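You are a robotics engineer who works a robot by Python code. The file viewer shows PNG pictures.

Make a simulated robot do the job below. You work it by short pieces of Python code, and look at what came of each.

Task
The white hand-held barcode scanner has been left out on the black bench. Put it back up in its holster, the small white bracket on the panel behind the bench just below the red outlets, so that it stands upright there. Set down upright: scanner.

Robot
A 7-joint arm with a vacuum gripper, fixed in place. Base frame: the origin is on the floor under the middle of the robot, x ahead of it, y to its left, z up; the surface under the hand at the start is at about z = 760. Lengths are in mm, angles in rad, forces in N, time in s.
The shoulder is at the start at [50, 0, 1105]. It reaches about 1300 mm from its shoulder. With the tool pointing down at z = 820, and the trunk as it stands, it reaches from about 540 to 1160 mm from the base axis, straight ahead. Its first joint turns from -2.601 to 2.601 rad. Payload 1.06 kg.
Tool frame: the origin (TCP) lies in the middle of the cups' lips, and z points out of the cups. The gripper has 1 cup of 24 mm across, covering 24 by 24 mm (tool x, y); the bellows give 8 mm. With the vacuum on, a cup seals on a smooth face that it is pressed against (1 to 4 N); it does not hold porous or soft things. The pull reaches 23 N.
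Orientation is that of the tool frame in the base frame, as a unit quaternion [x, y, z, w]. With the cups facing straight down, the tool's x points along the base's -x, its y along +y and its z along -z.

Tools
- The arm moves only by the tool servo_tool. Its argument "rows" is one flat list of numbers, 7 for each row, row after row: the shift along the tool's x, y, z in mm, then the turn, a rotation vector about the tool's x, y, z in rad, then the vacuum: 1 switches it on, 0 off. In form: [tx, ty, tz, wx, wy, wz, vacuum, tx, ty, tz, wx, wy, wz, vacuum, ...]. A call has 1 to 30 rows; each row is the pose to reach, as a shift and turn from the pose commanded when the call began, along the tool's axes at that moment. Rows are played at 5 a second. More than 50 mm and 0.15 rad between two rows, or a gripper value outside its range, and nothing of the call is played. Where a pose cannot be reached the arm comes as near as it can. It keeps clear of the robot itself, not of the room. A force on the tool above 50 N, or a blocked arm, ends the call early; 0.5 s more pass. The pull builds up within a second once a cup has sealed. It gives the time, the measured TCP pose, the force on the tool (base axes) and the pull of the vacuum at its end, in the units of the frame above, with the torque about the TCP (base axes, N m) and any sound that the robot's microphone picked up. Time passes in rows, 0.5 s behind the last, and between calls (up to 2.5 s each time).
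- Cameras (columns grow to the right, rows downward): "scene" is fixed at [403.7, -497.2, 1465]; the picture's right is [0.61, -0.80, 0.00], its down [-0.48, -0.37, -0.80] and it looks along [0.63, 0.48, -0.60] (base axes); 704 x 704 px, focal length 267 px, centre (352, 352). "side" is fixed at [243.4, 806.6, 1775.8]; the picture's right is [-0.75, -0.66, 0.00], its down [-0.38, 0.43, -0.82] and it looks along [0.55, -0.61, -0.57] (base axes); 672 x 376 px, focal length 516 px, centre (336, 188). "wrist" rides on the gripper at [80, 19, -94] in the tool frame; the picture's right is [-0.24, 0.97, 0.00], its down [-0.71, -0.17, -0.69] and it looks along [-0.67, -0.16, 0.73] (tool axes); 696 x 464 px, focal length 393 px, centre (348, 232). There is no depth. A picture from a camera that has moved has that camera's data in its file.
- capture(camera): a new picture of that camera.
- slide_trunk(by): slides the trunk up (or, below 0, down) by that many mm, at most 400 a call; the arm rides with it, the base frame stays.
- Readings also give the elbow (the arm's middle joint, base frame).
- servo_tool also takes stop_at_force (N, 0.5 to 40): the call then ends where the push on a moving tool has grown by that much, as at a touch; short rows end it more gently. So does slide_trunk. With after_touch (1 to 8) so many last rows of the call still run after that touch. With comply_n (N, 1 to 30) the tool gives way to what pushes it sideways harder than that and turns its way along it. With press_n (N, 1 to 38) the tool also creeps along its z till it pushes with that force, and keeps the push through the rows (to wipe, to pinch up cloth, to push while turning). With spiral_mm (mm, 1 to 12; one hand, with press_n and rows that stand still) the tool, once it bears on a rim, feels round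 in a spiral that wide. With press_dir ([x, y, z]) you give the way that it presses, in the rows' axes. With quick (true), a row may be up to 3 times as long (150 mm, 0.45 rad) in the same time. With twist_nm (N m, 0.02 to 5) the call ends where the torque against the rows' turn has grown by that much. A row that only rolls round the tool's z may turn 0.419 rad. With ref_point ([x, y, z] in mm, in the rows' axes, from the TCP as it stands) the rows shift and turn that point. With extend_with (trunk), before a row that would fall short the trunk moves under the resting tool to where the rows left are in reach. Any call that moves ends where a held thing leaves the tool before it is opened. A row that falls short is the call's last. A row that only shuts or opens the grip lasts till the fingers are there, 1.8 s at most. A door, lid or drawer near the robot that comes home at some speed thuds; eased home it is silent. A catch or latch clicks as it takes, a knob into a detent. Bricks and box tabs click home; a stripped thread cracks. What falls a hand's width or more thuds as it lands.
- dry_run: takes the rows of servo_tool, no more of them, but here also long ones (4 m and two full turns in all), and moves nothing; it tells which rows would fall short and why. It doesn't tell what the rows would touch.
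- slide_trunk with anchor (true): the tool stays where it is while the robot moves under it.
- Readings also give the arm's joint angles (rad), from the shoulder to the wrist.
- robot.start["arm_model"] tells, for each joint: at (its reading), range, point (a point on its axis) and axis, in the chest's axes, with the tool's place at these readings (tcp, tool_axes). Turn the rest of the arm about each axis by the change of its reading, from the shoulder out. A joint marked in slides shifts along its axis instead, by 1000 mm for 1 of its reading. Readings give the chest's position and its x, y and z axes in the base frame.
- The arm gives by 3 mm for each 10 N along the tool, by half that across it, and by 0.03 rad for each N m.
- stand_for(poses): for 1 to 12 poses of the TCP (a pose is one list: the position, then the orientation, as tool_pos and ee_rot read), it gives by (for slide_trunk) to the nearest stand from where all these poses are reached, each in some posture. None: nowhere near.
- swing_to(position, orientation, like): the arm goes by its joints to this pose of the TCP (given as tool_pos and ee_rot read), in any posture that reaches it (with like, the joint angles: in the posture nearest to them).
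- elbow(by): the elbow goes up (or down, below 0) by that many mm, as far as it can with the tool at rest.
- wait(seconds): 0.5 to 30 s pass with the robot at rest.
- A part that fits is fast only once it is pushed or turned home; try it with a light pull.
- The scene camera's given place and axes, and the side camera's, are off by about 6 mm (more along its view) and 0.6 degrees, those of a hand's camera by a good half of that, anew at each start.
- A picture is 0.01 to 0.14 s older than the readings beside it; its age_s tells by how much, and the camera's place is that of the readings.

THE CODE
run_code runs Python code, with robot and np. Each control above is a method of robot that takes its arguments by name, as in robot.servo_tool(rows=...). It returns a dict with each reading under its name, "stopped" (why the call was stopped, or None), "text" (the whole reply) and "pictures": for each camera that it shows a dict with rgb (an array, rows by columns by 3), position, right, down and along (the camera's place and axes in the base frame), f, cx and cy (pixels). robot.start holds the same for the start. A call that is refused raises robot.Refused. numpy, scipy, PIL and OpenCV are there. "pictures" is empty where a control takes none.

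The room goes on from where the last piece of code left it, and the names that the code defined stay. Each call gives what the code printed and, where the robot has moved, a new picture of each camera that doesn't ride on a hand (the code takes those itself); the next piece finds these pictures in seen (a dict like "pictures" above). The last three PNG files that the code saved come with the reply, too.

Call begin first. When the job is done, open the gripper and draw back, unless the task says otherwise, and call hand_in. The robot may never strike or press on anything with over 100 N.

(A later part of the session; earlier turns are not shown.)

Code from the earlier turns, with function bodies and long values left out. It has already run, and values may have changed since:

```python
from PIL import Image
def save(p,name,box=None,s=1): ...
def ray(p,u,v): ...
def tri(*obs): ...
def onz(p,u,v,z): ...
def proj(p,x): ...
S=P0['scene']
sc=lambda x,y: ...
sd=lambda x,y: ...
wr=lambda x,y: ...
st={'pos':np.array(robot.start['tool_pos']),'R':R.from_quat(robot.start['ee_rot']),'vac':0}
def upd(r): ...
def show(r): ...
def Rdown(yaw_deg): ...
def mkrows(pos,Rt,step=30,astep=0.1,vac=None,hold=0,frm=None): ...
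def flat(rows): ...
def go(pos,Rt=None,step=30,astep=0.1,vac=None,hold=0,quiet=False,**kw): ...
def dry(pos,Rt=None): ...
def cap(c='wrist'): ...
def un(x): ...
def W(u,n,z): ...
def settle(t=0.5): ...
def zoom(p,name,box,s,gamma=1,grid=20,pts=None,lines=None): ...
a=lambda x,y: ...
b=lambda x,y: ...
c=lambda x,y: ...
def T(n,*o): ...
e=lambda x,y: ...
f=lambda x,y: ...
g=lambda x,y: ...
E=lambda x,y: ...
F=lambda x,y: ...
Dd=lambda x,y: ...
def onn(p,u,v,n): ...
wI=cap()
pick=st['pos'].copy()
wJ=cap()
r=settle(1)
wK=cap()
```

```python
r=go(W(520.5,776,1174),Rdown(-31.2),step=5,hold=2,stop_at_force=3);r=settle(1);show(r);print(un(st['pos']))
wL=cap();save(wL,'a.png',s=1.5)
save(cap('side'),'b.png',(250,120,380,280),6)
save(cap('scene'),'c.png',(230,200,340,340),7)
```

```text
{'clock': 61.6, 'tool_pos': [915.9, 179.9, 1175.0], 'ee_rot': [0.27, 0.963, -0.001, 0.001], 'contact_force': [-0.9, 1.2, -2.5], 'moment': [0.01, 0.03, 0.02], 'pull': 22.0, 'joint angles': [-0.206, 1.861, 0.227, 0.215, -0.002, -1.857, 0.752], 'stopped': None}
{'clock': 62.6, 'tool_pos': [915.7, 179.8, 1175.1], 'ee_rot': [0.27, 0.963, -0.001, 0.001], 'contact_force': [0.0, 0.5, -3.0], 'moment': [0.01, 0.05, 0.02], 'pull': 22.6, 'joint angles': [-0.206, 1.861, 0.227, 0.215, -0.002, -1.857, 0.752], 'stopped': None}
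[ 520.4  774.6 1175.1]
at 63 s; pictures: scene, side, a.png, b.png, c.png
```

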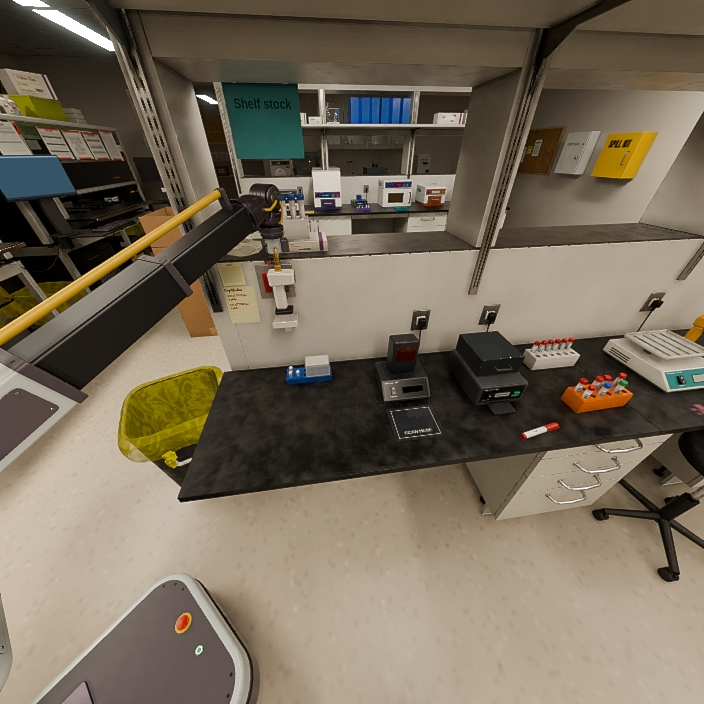

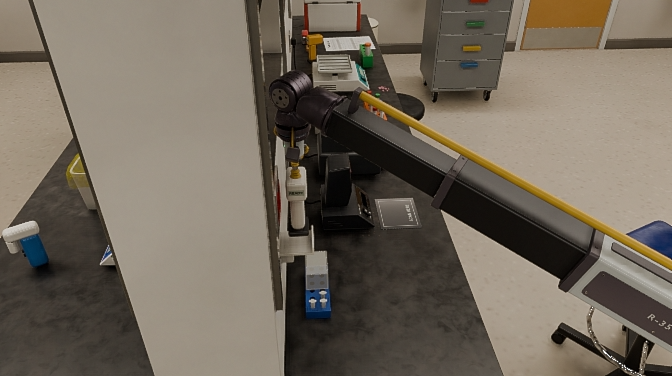

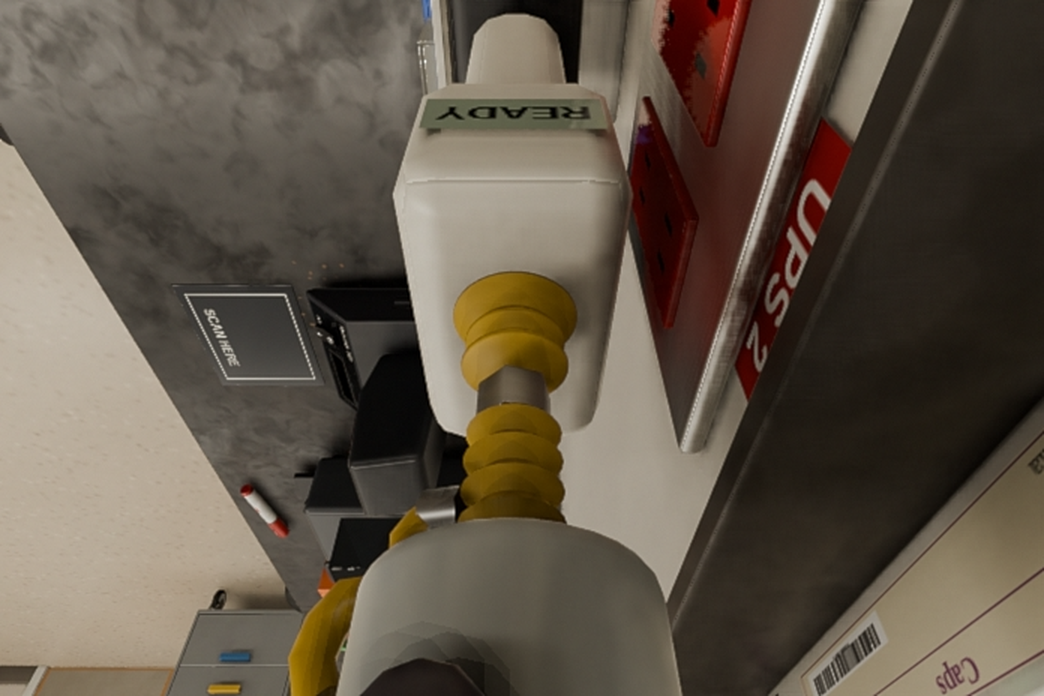

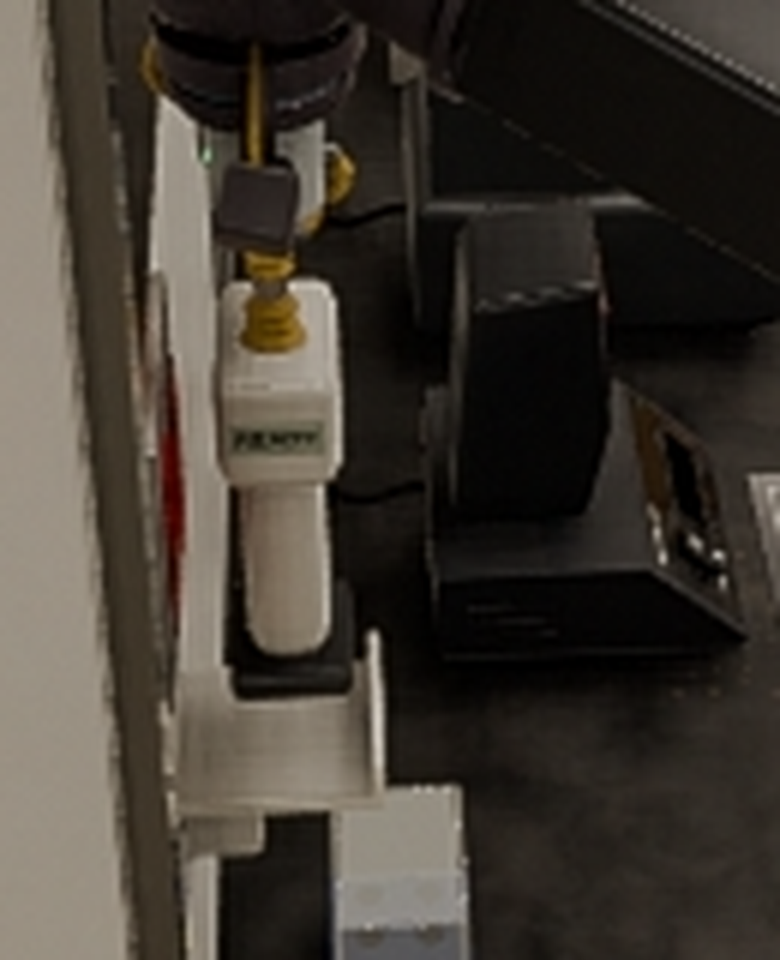

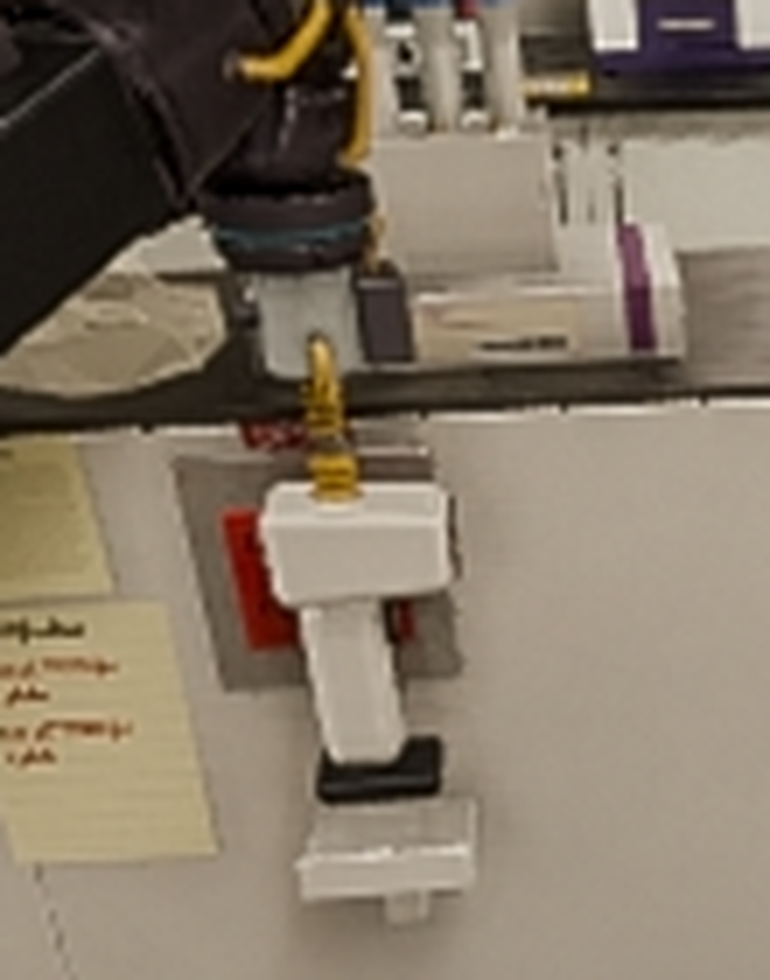

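```python
go(W(520.5,778,1168),Rdown(-31.2),step=3,hold=1,stop_at_force=3,quiet=True)
r=go(W(520.5,777.5,1144),Rdown(-31.2),step=3,hold=2,stop_at_force=2.5);r=settle(1.5);show(r);print(un(st['pos']))
wL=cap();save(wL,'a.png',s=1.5)
save(cap('side'),'b.png',(250,120,380,280),6)
save(cap('scene'),'c.png',(230,200,340,340),7)
```

```text
{'clock': 65.9, 'tool_pos': [918.8, 181.8, 1144.1], 'ee_rot': [0.266, 0.964, -0.001, 0.001], 'contact_force': [0.3, 0.7, -2.9], 'moment': [0.0, 0.02, -0.03], 'pull': 22.9, 'joint angles': [-0.208, 1.827, 0.225, 0.213, -0.002, -1.826, 0.745], 'stopped': None}
{'clock': 67.4, 'tool_pos': [918.8, 181.8, 1144.0], 'ee_rot': [0.266, 0.964, -0.001, 0.001], 'contact_force': [1.0, -0.2, -2.0], 'moment': [0.01, 0.03, -0.01], 'pull': 23.1, 'joint angles': [-0.208, 1.827, 0.225, 0.213, -0.002, -1.826, 0.745], 'stopped': None}
[ 521.1  778.2 1144. ]
at 67 s; pictures: scene, side, a.png, b.png, c.png
```

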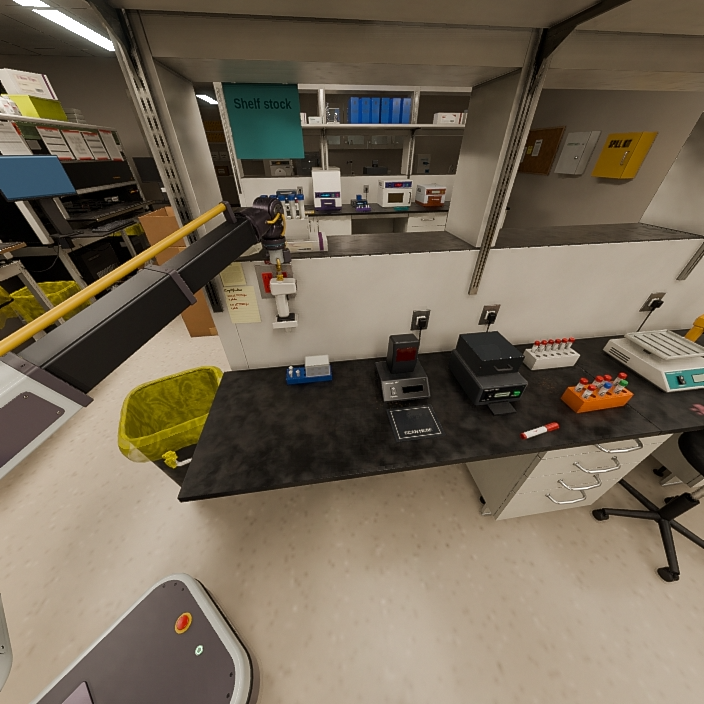

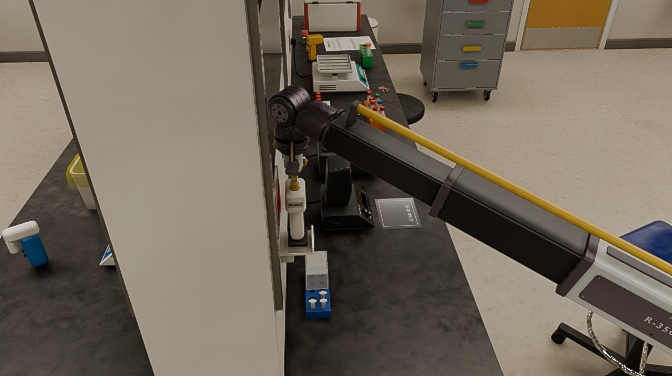

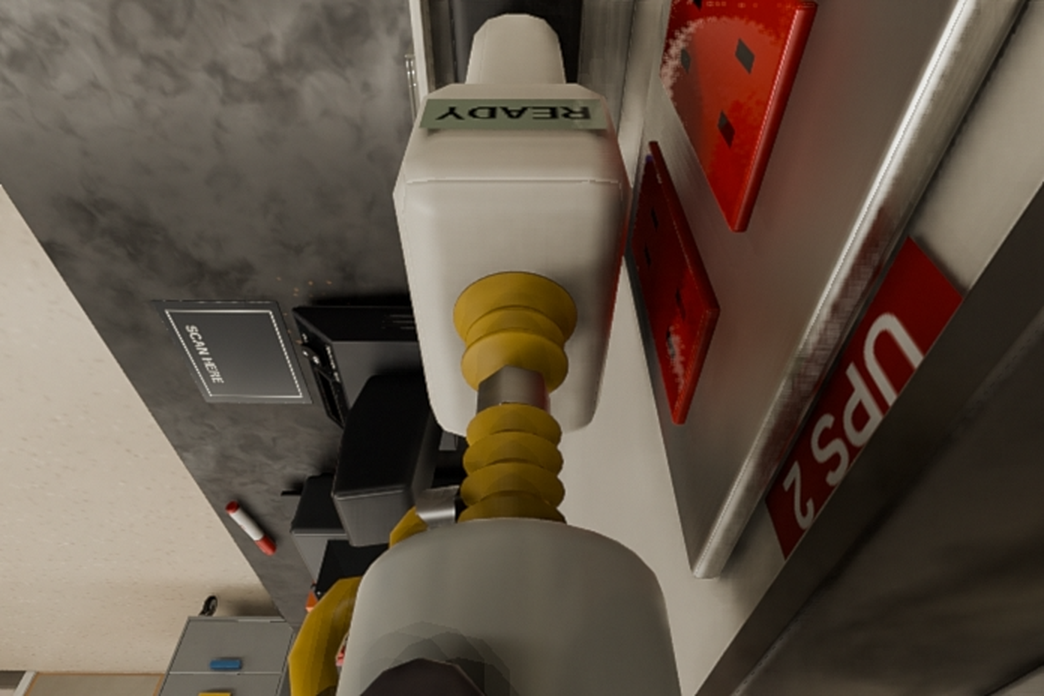

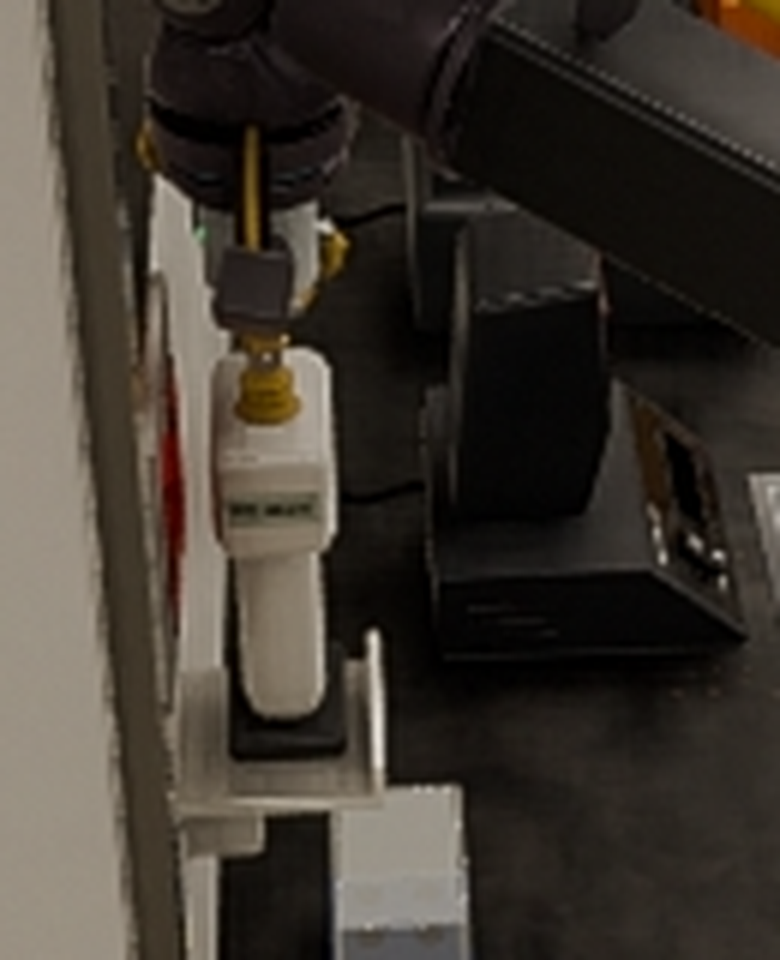

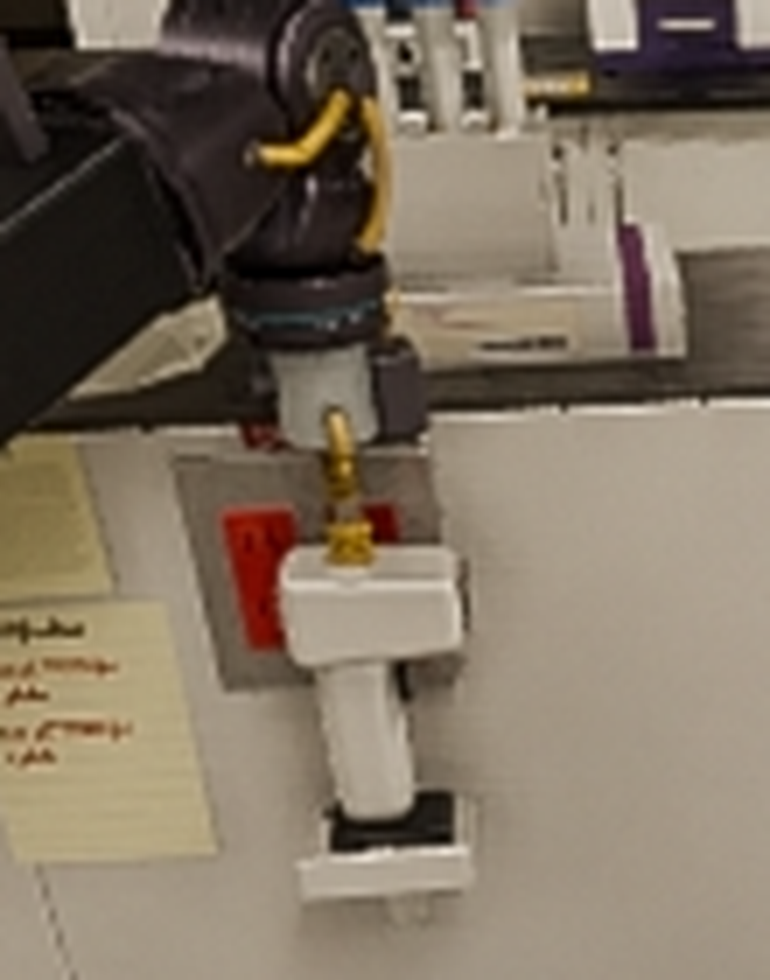

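```python
r=robot.servo_tool(rows=flat([[0,0,z,0,0,0,1] for z in np.arange(1,15,0.8)]),stop_at_force=3);upd(r);show(r)
r=settle(1.5);show(r);print(un(st['pos']))
wM=cap();save(wM,'a.png',s=1.5)
save(cap('side'),'b.png',(250,120,380,280),6)
```

```text
{'clock': 69.5, 'tool_pos': [919.1, 180.2, 1139.9], 'ee_rot': [0.266, 0.964, -0.001, 0.001], 'contact_force': [-0.6, 0.1, -1.2], 'moment': [0.02, 0.0, -0.01], 'pull': 23.2, 'joint angles': [-0.206, 1.822, 0.223, 0.211, -0.002, -1.82, 0.744], 'stopped': "stopped in row 8: the force on the tool changed by as much as was asked; the commanded pose now lies on the row's line, as far along as the tool got"}
{'clock': 71.0, 'tool_pos': [918.9, 182.6, 1140.2], 'ee_rot': [0.266, 0.964, -0.001, 0.001], 'contact_force': [-0.8, -0.4, 0.0], 'moment': [0.03, 0.04, 0.01], 'pull': 22.9, 'joint angles': [-0.206, 1.822, 0.225, 0.213, -0.002, -1.82, 0.745], 'stopped': None}
[ 520.6  778.9 1140.2]
at 71 s; pictures: scene, side, a.png, b.png
```

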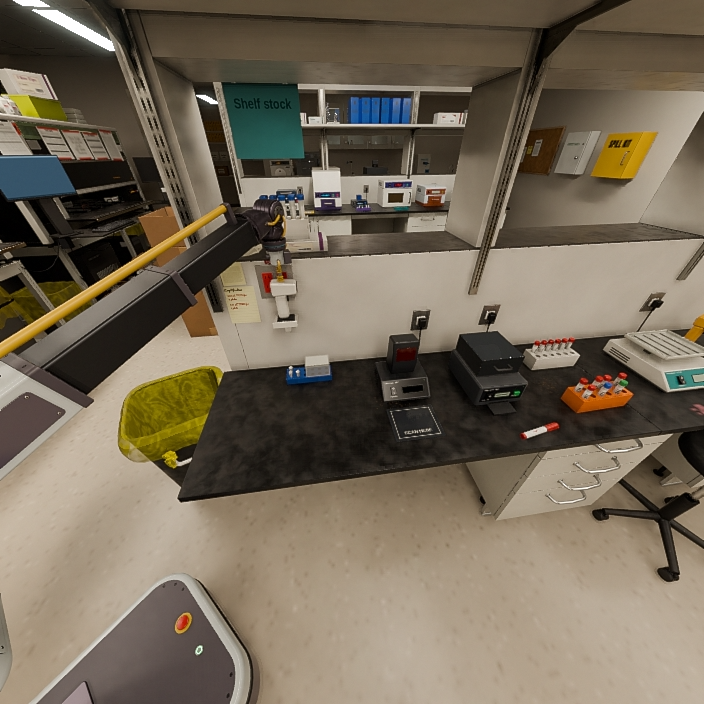

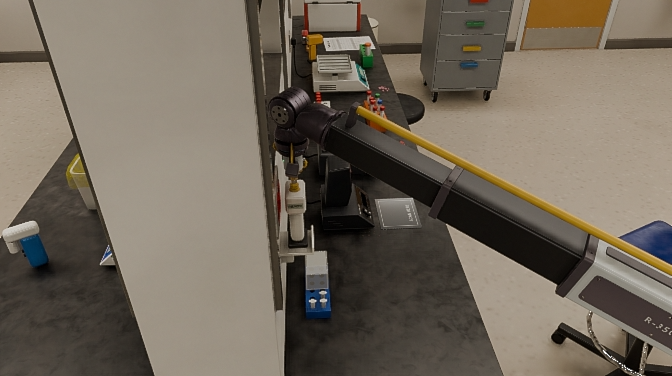

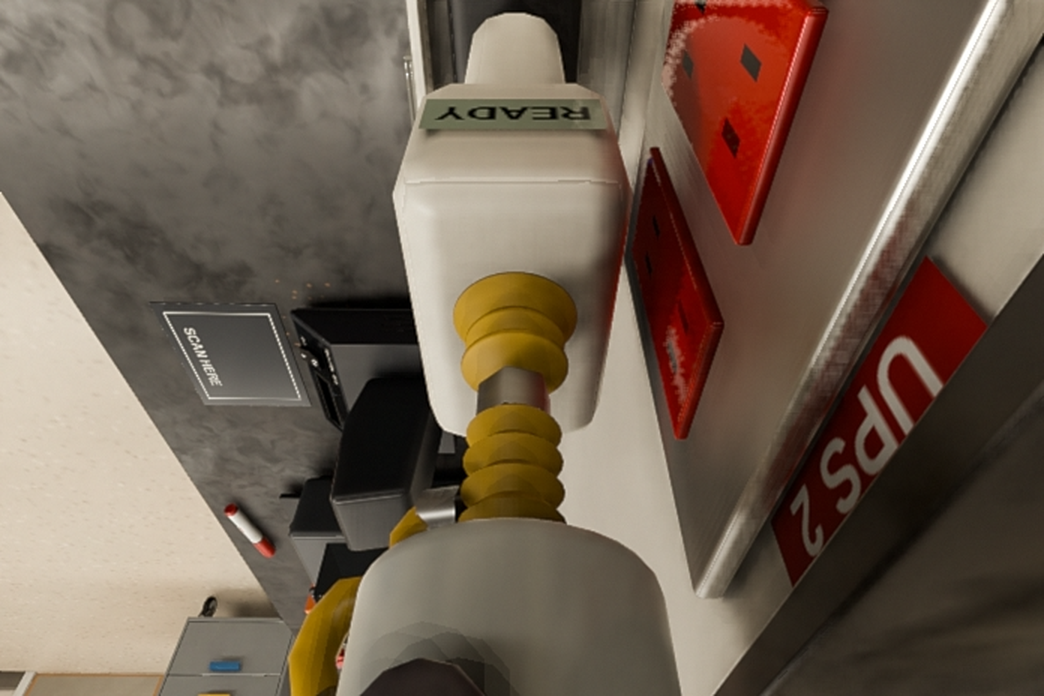

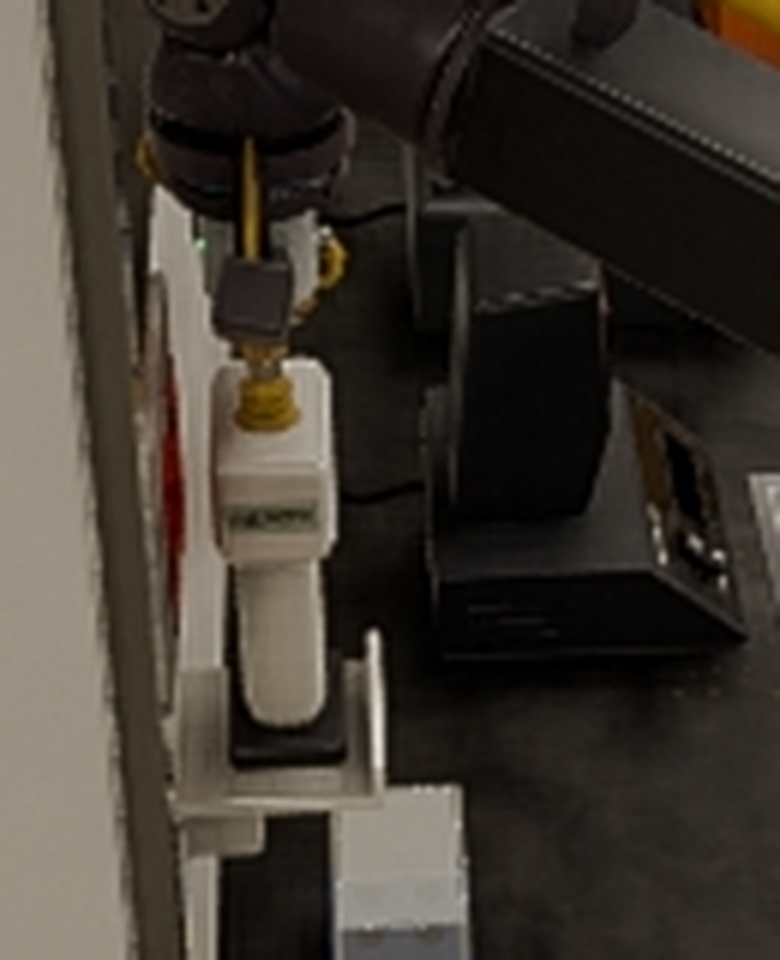

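```python
r=robot.servo_tool(rows=flat([[0,0,z,0,0,0,1] for z in (0.5,1,1.5,1.5,1.5,1.5)]),stop_at_force=4);upd(r);show(r)
r=settle(2);show(r);print(un(st['pos']))
wM=cap();save(wM,'a.png',s=1.5)
```

```text
{'clock': 72.3, 'tool_pos': [918.1, 181.8, 1140.3], 'ee_rot': [0.266, 0.964, -0.001, 0.001], 'contact_force': [0.1, -0.6, 0.1], 'moment': [0.0, 0.05, -0.01], 'pull': 23.0, 'joint angles': [-0.206, 1.822, 0.223, 0.211, -0.002, -1.82, 0.745], 'stopped': None}
{'clock': 74.3, 'tool_pos': [918.1, 181.8, 1140.2], 'ee_rot': [0.266, 0.964, -0.001, 0.001], 'contact_force': [-0.1, -1.1, -0.2], 'moment': [0.02, 0.06, -0.02], 'pull': 23.1, 'joint angles': [-0.206, 1.822, 0.223, 0.211, -0.002, -1.82, 0.745], 'stopped': None}
[ 520.6  777.7 1140.2]
at 74 s; pictures: scene, side, a.png
```

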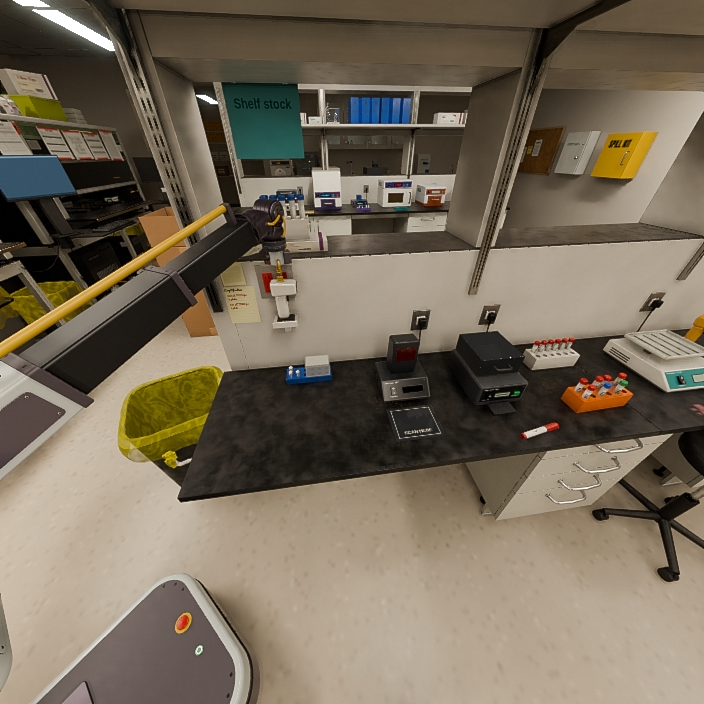

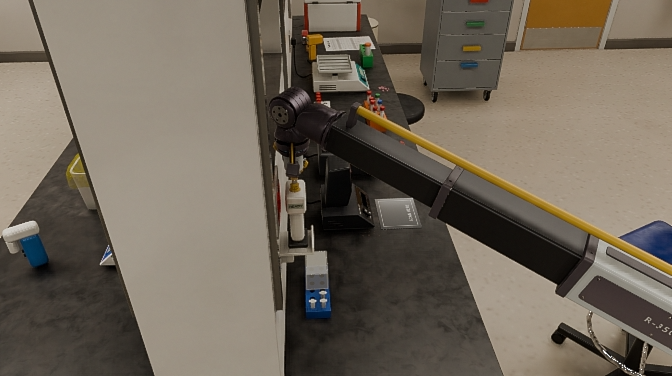

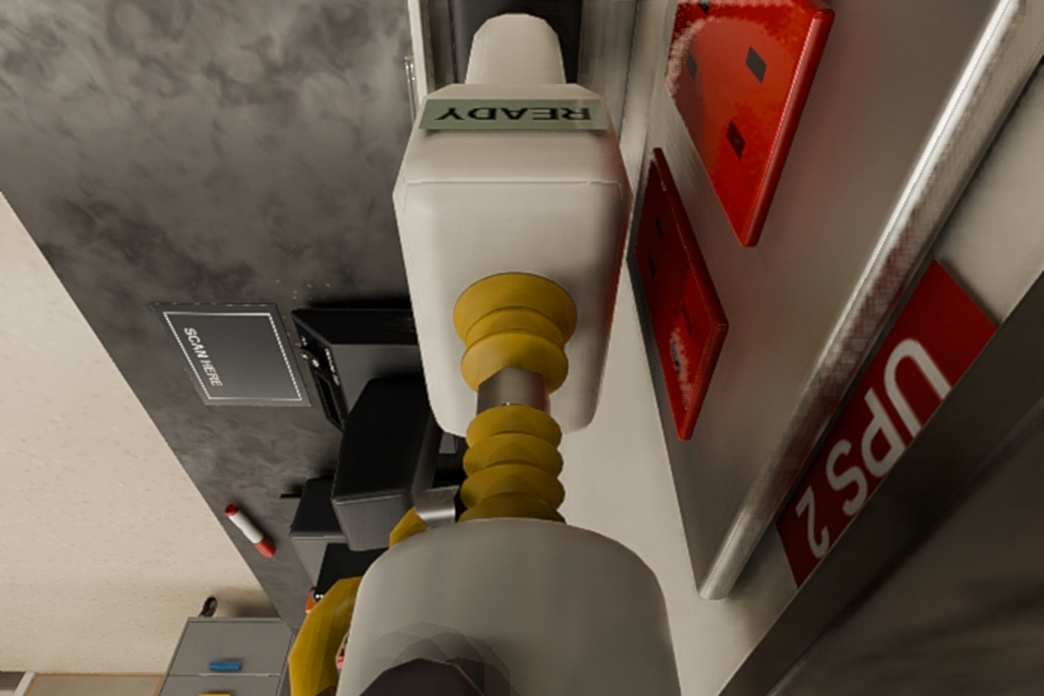

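```python
r=robot.servo_tool(rows=flat([[0,0,z,0,0,0,1] for z in (0.5,1,1.5,2,2.5,3,3,3,3)]),stop_at_force=3);upd(r);show(r)
r=settle(2);show(r);print(un(st['pos']))
wN=cap();save(wN,'a.png',s=1.5)
```

```text
{'clock': 75.5, 'tool_pos': [917.9, 181.6, 1140.0], 'ee_rot': [0.266, 0.964, -0.001, 0.001], 'contact_force': [-0.9, -0.1, -1.9], 'moment': [0.03, 0.03, 0.0], 'pull': 22.9, 'joint angles': [-0.206, 1.822, 0.223, 0.211, -0.002, -1.82, 0.744], 'stopped': "stopped in row 3: the force on the tool changed by as much as was asked; the commanded pose now lies on the row's line, as far along as the tool got"}
{'clock': 77.5, 'tool_pos': [917.9, 181.5, 1139.9], 'ee_rot': [0.266, 0.964, -0.001, 0.001], 'contact_force': [-0.6, -1.5, 0.1], 'moment': [0.03, 0.02, 0.03], 'pull': 23.6, 'joint angles': [-0.206, 1.822, 0.223, 0.211, -0.002, -1.82, 0.744], 'stopped': None}
[ 520.7  777.4 1139.9]
at 78 s; pictures: scene, side, a.png
```

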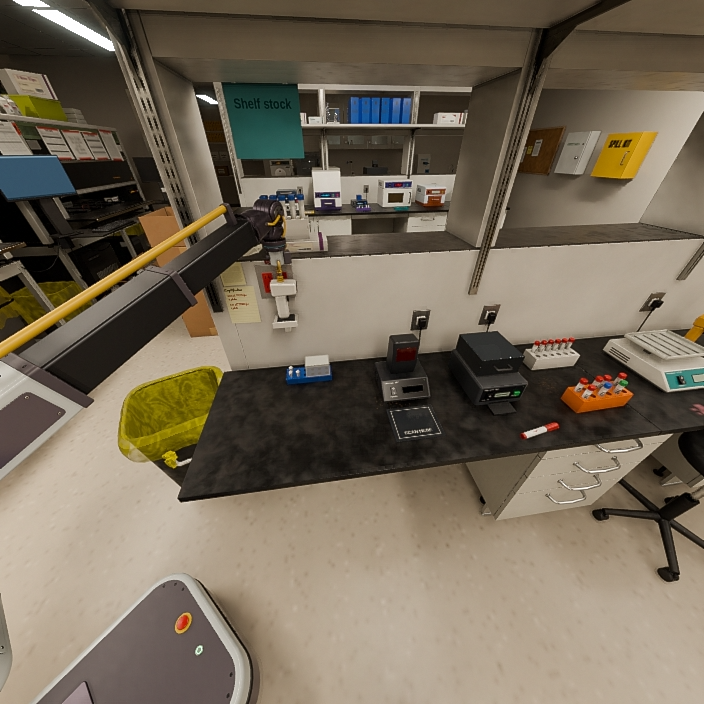

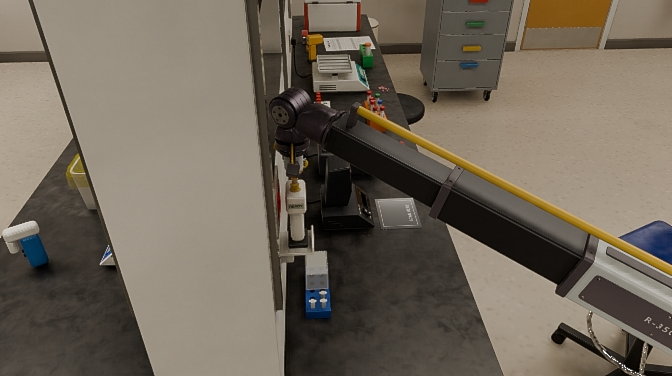

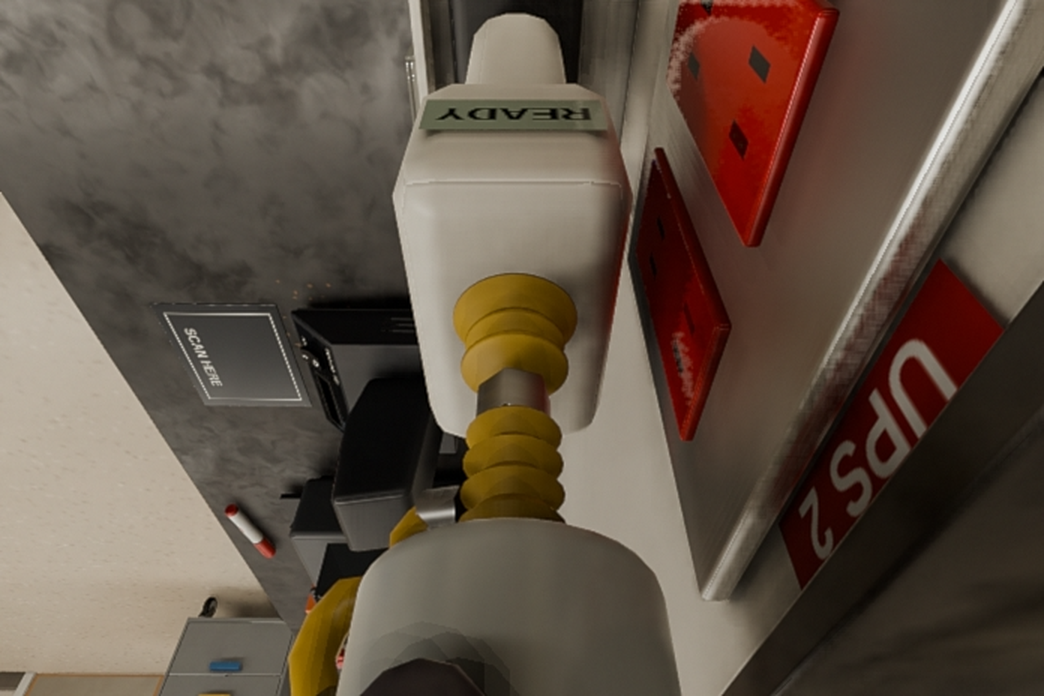

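```python
r=robot.servo_tool(rows=flat([[0,0,z,0,0,0,1] for z in (0.5,1,1.5,2,2.5,2.5,2.5,2.5)]),stop_at_force=7);upd(r);show(r)
r=settle(2);show(r);print(un(st['pos']))
wN=cap();save(wN,'a.png',s=1.5)
```

```text
{'clock': 79.3, 'tool_pos': [918.1, 182.6, 1139.5], 'ee_rot': [0.266, 0.964, -0.001, 0.001], 'contact_force': [0.2, -1.0, 1.1], 'moment': [-0.01, 0.02, 0.03], 'pull': 22.9, 'joint angles': [-0.208, 1.822, 0.223, 0.211, -0.002, -1.82, 0.745], 'stopped': None}
{'clock': 81.3, 'tool_pos': [918.2, 182.7, 1139.0], 'ee_rot': [0.266, 0.964, -0.001, 0.001], 'contact_force': [0.1, -0.9, 0.6], 'moment': [0.03, 0.05, 0.01], 'pull': 23.1, 'joint angles': [-0.208, 1.82, 0.223, 0.211, -0.002, -1.82, 0.745], 'stopped': None}
[ 520.1  778.5 1139. ]
at 81 s; pictures: scene, side, a.png
```

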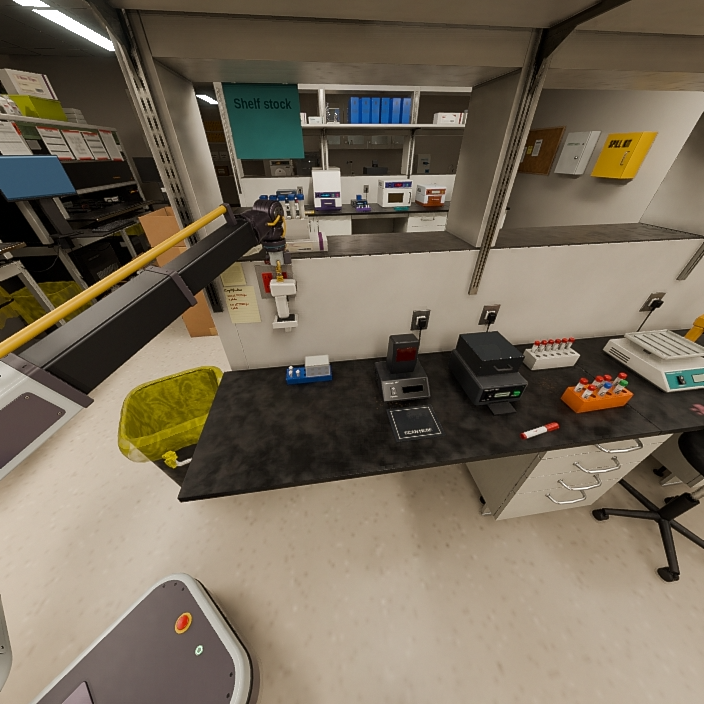

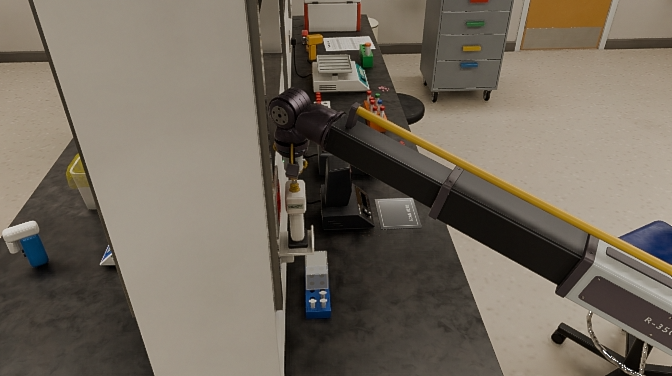

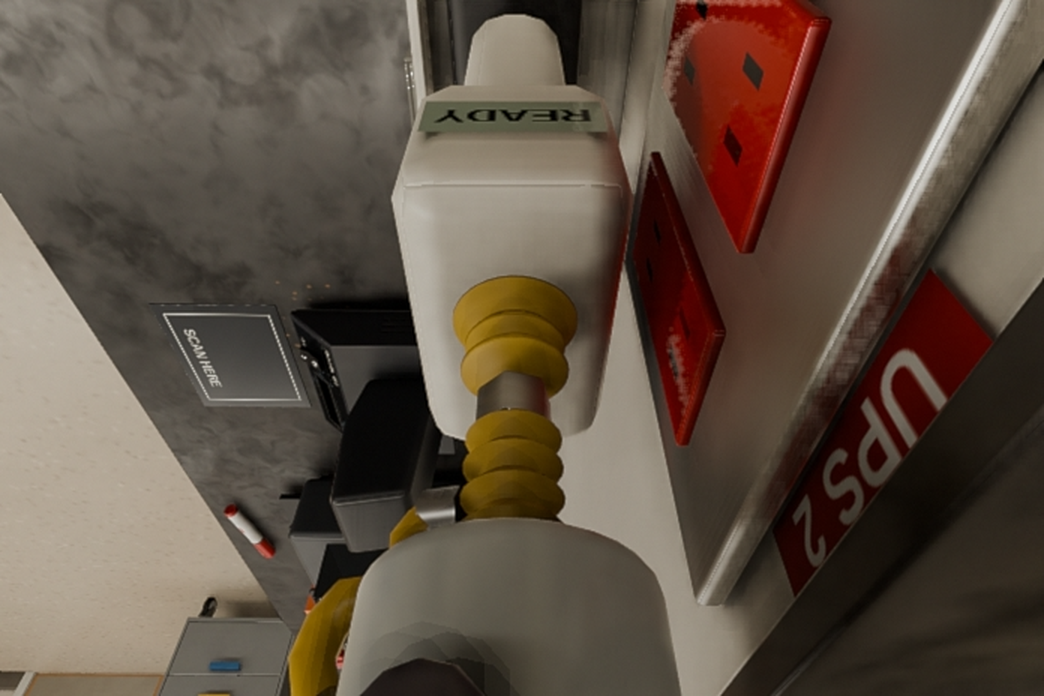

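```python
r=robot.servo_tool(rows=flat([[0,0,0,0,0,0,0]]*8));st['vac']=0;upd(r);show(r)
r=settle(1);show(r)
if r['pull']<1:
    r=robot.servo_tool(rows=flat([[0,0,-z,0,0,0,0] for z in (1,2,4,6,9,13,18,24,30,36,40,40)]));upd(r);show(r)
    r=settle(1);print(un(st['pos']))
wO=cap();save(wO,'a.png',s=1.5)
save(cap('side'),'b.png',(250,120,380,280),6)
```

```text
{'clock': 83.3, 'tool_pos': [919.2, 182.9, 1139.1], 'ee_rot': [0.268, 0.963, 0.001, 0.001], 'contact_force': [0.8, 0.0, 0.5], 'moment': [0.01, 0.01, 0.02], 'pull': 0.1, 'joint angles': [-0.208, 1.82, 0.223, 0.211, 0.0, -1.819, 0.75], 'stopped': None}
{'clock': 84.3, 'tool_pos': [919.2, 182.9, 1139.0], 'ee_rot': [0.268, 0.963, 0.001, 0.001], 'contact_force': [0.1, -0.1, 0.5], 'moment': [-0.02, 0.03, 0.02], 'pull': 0.0, 'joint angles': [-0.208, 1.82, 0.223, 0.211, 0.0, -1.819, 0.75], 'stopped': None}
{'clock': 86.9, 'tool_pos': [916.6, 182.2, 1177.2], 'ee_rot': [0.268, 0.963, 0.001, 0.001], 'contact_force': [-0.5, 0.5, -0.4], 'moment': [0.01, 0.0, 0.01], 'pull': 0.1, 'joint angles': [-0.208, 1.862, 0.229, 0.216, -0.002, -1.861, 0.75], 'stopped': None}
[ 519.4  777.  1177.2]
at 88 s; pictures: scene, side, a.png, b.png
```

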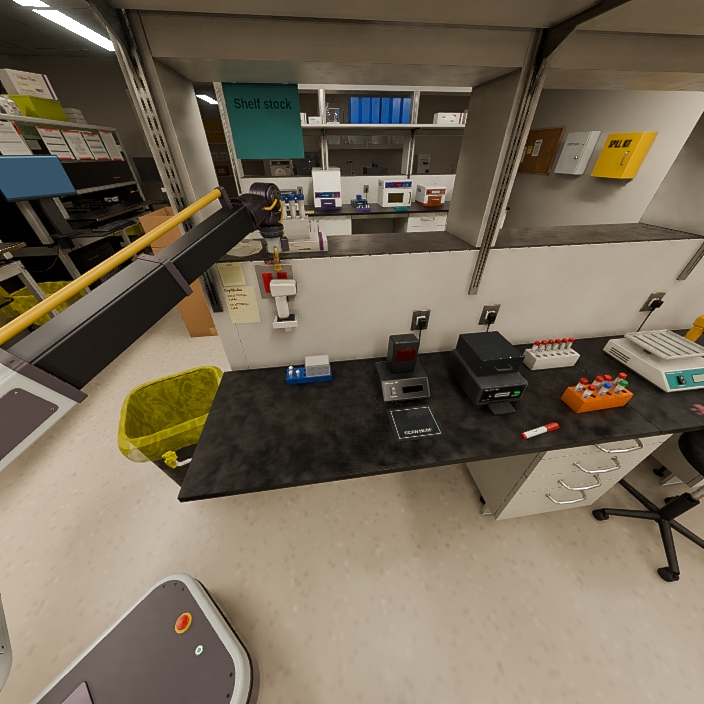

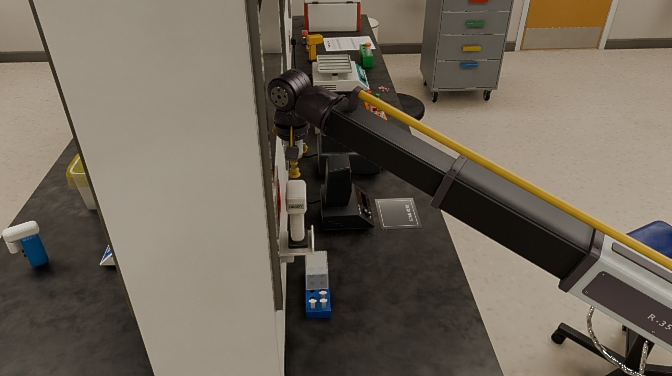

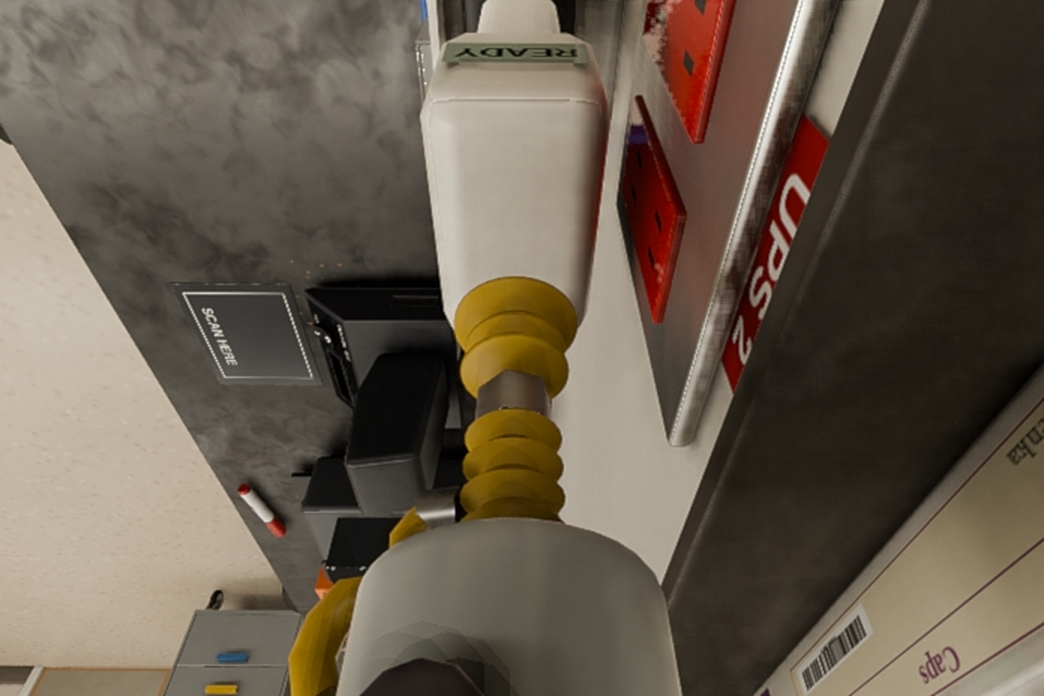

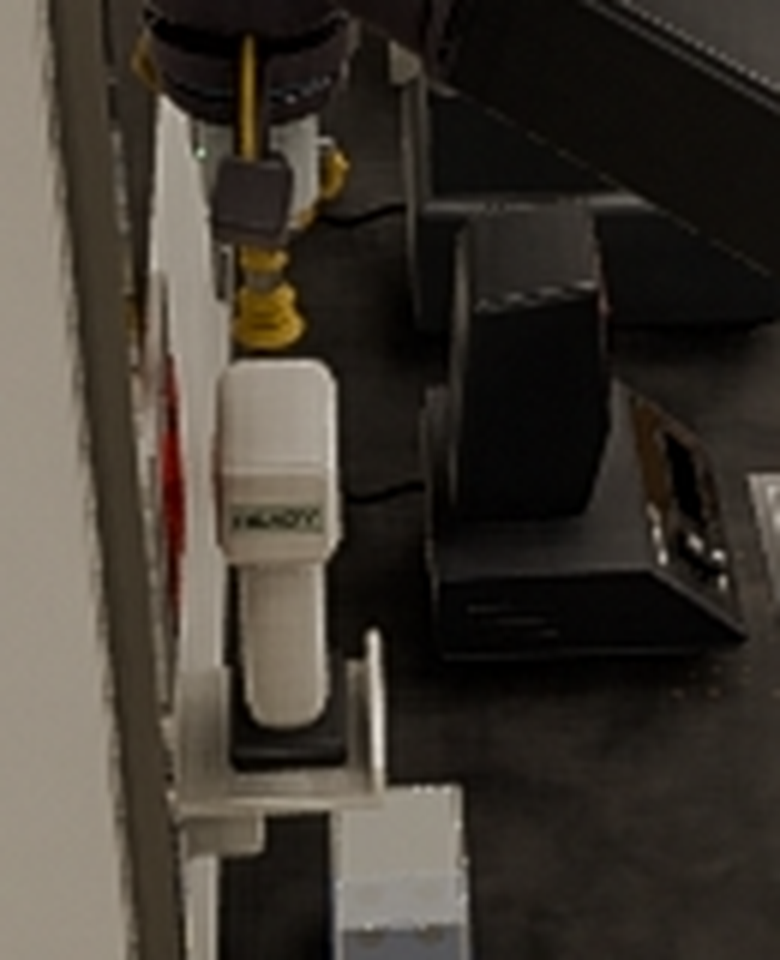

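```python
go(W(520,680,1190),Rdown(-31.2),step=15,quiet=True)
go(W(430,640,1170),Rdown(10),step=20,hold=2);r=settle(3)
wP=cap();save(wP,'a.png',s=1.5)
go(W(430,540,1200),Rdown(10),step=20,hold=2);r=settle(3);show(r)
s2=cap('scene');d2=cap('side')
A=Image.fromarray(S['rgb']).crop((200,170,480,450)).resize((700,700),Image.LANCZOS);B=Image.fromarray(s2['rgb']).crop((200,170,480,450)).resize((700,700),Image.LANCZOS)
C=Image.new('RGB',(1400,700));C.paste(A,(0,0));C.paste(B,(700,0));C.save('b.png')
save(d2,'c.png',(250,160,380,330),6)
```

```text
{'clock': 91.8, 'tool_pos': [757.5, 150.2, 1173.1], 'ee_rot': [-0.087, 0.996, -0.001, -0.002], 'contact_force': [0.4, 0.6, 0.1], 'moment': [0.0, 0.0, -0.03], 'pull': 0.0, 'joint angles': [-0.209, 1.916, 0.15, 0.14, 0.0, -1.92, 0.038], 'stopped': None}
{'clock': 95.7, 'tool_pos': [726.3, 115.2, 1182.0], 'ee_rot': [-0.089, 0.996, 0.001, -0.001], 'contact_force': [-0.1, 0.2, 0.0], 'moment': [-0.05, -0.02, -0.01], 'pull': 0.0, 'joint angles': [-0.169, 1.946, 0.134, 0.122, 0.002, -1.948, -0.009], 'stopped': None}
{'clock': 98.7, 'tool_pos': [725.2, 116.3, 1181.4], 'ee_rot': [-0.089, 0.996, 0.001, -0.002], 'contact_force': [-0.1, 0.3, 0.0], 'moment': [-0.02, 0.0, -0.03], 'pull': 0.1, 'joint angles': [-0.169, 1.946, 0.134, 0.124, 0.002, -1.948, -0.009], 'stopped': None}
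at 99 s; pictures: scene, side, a.png, b.png, c.png
```

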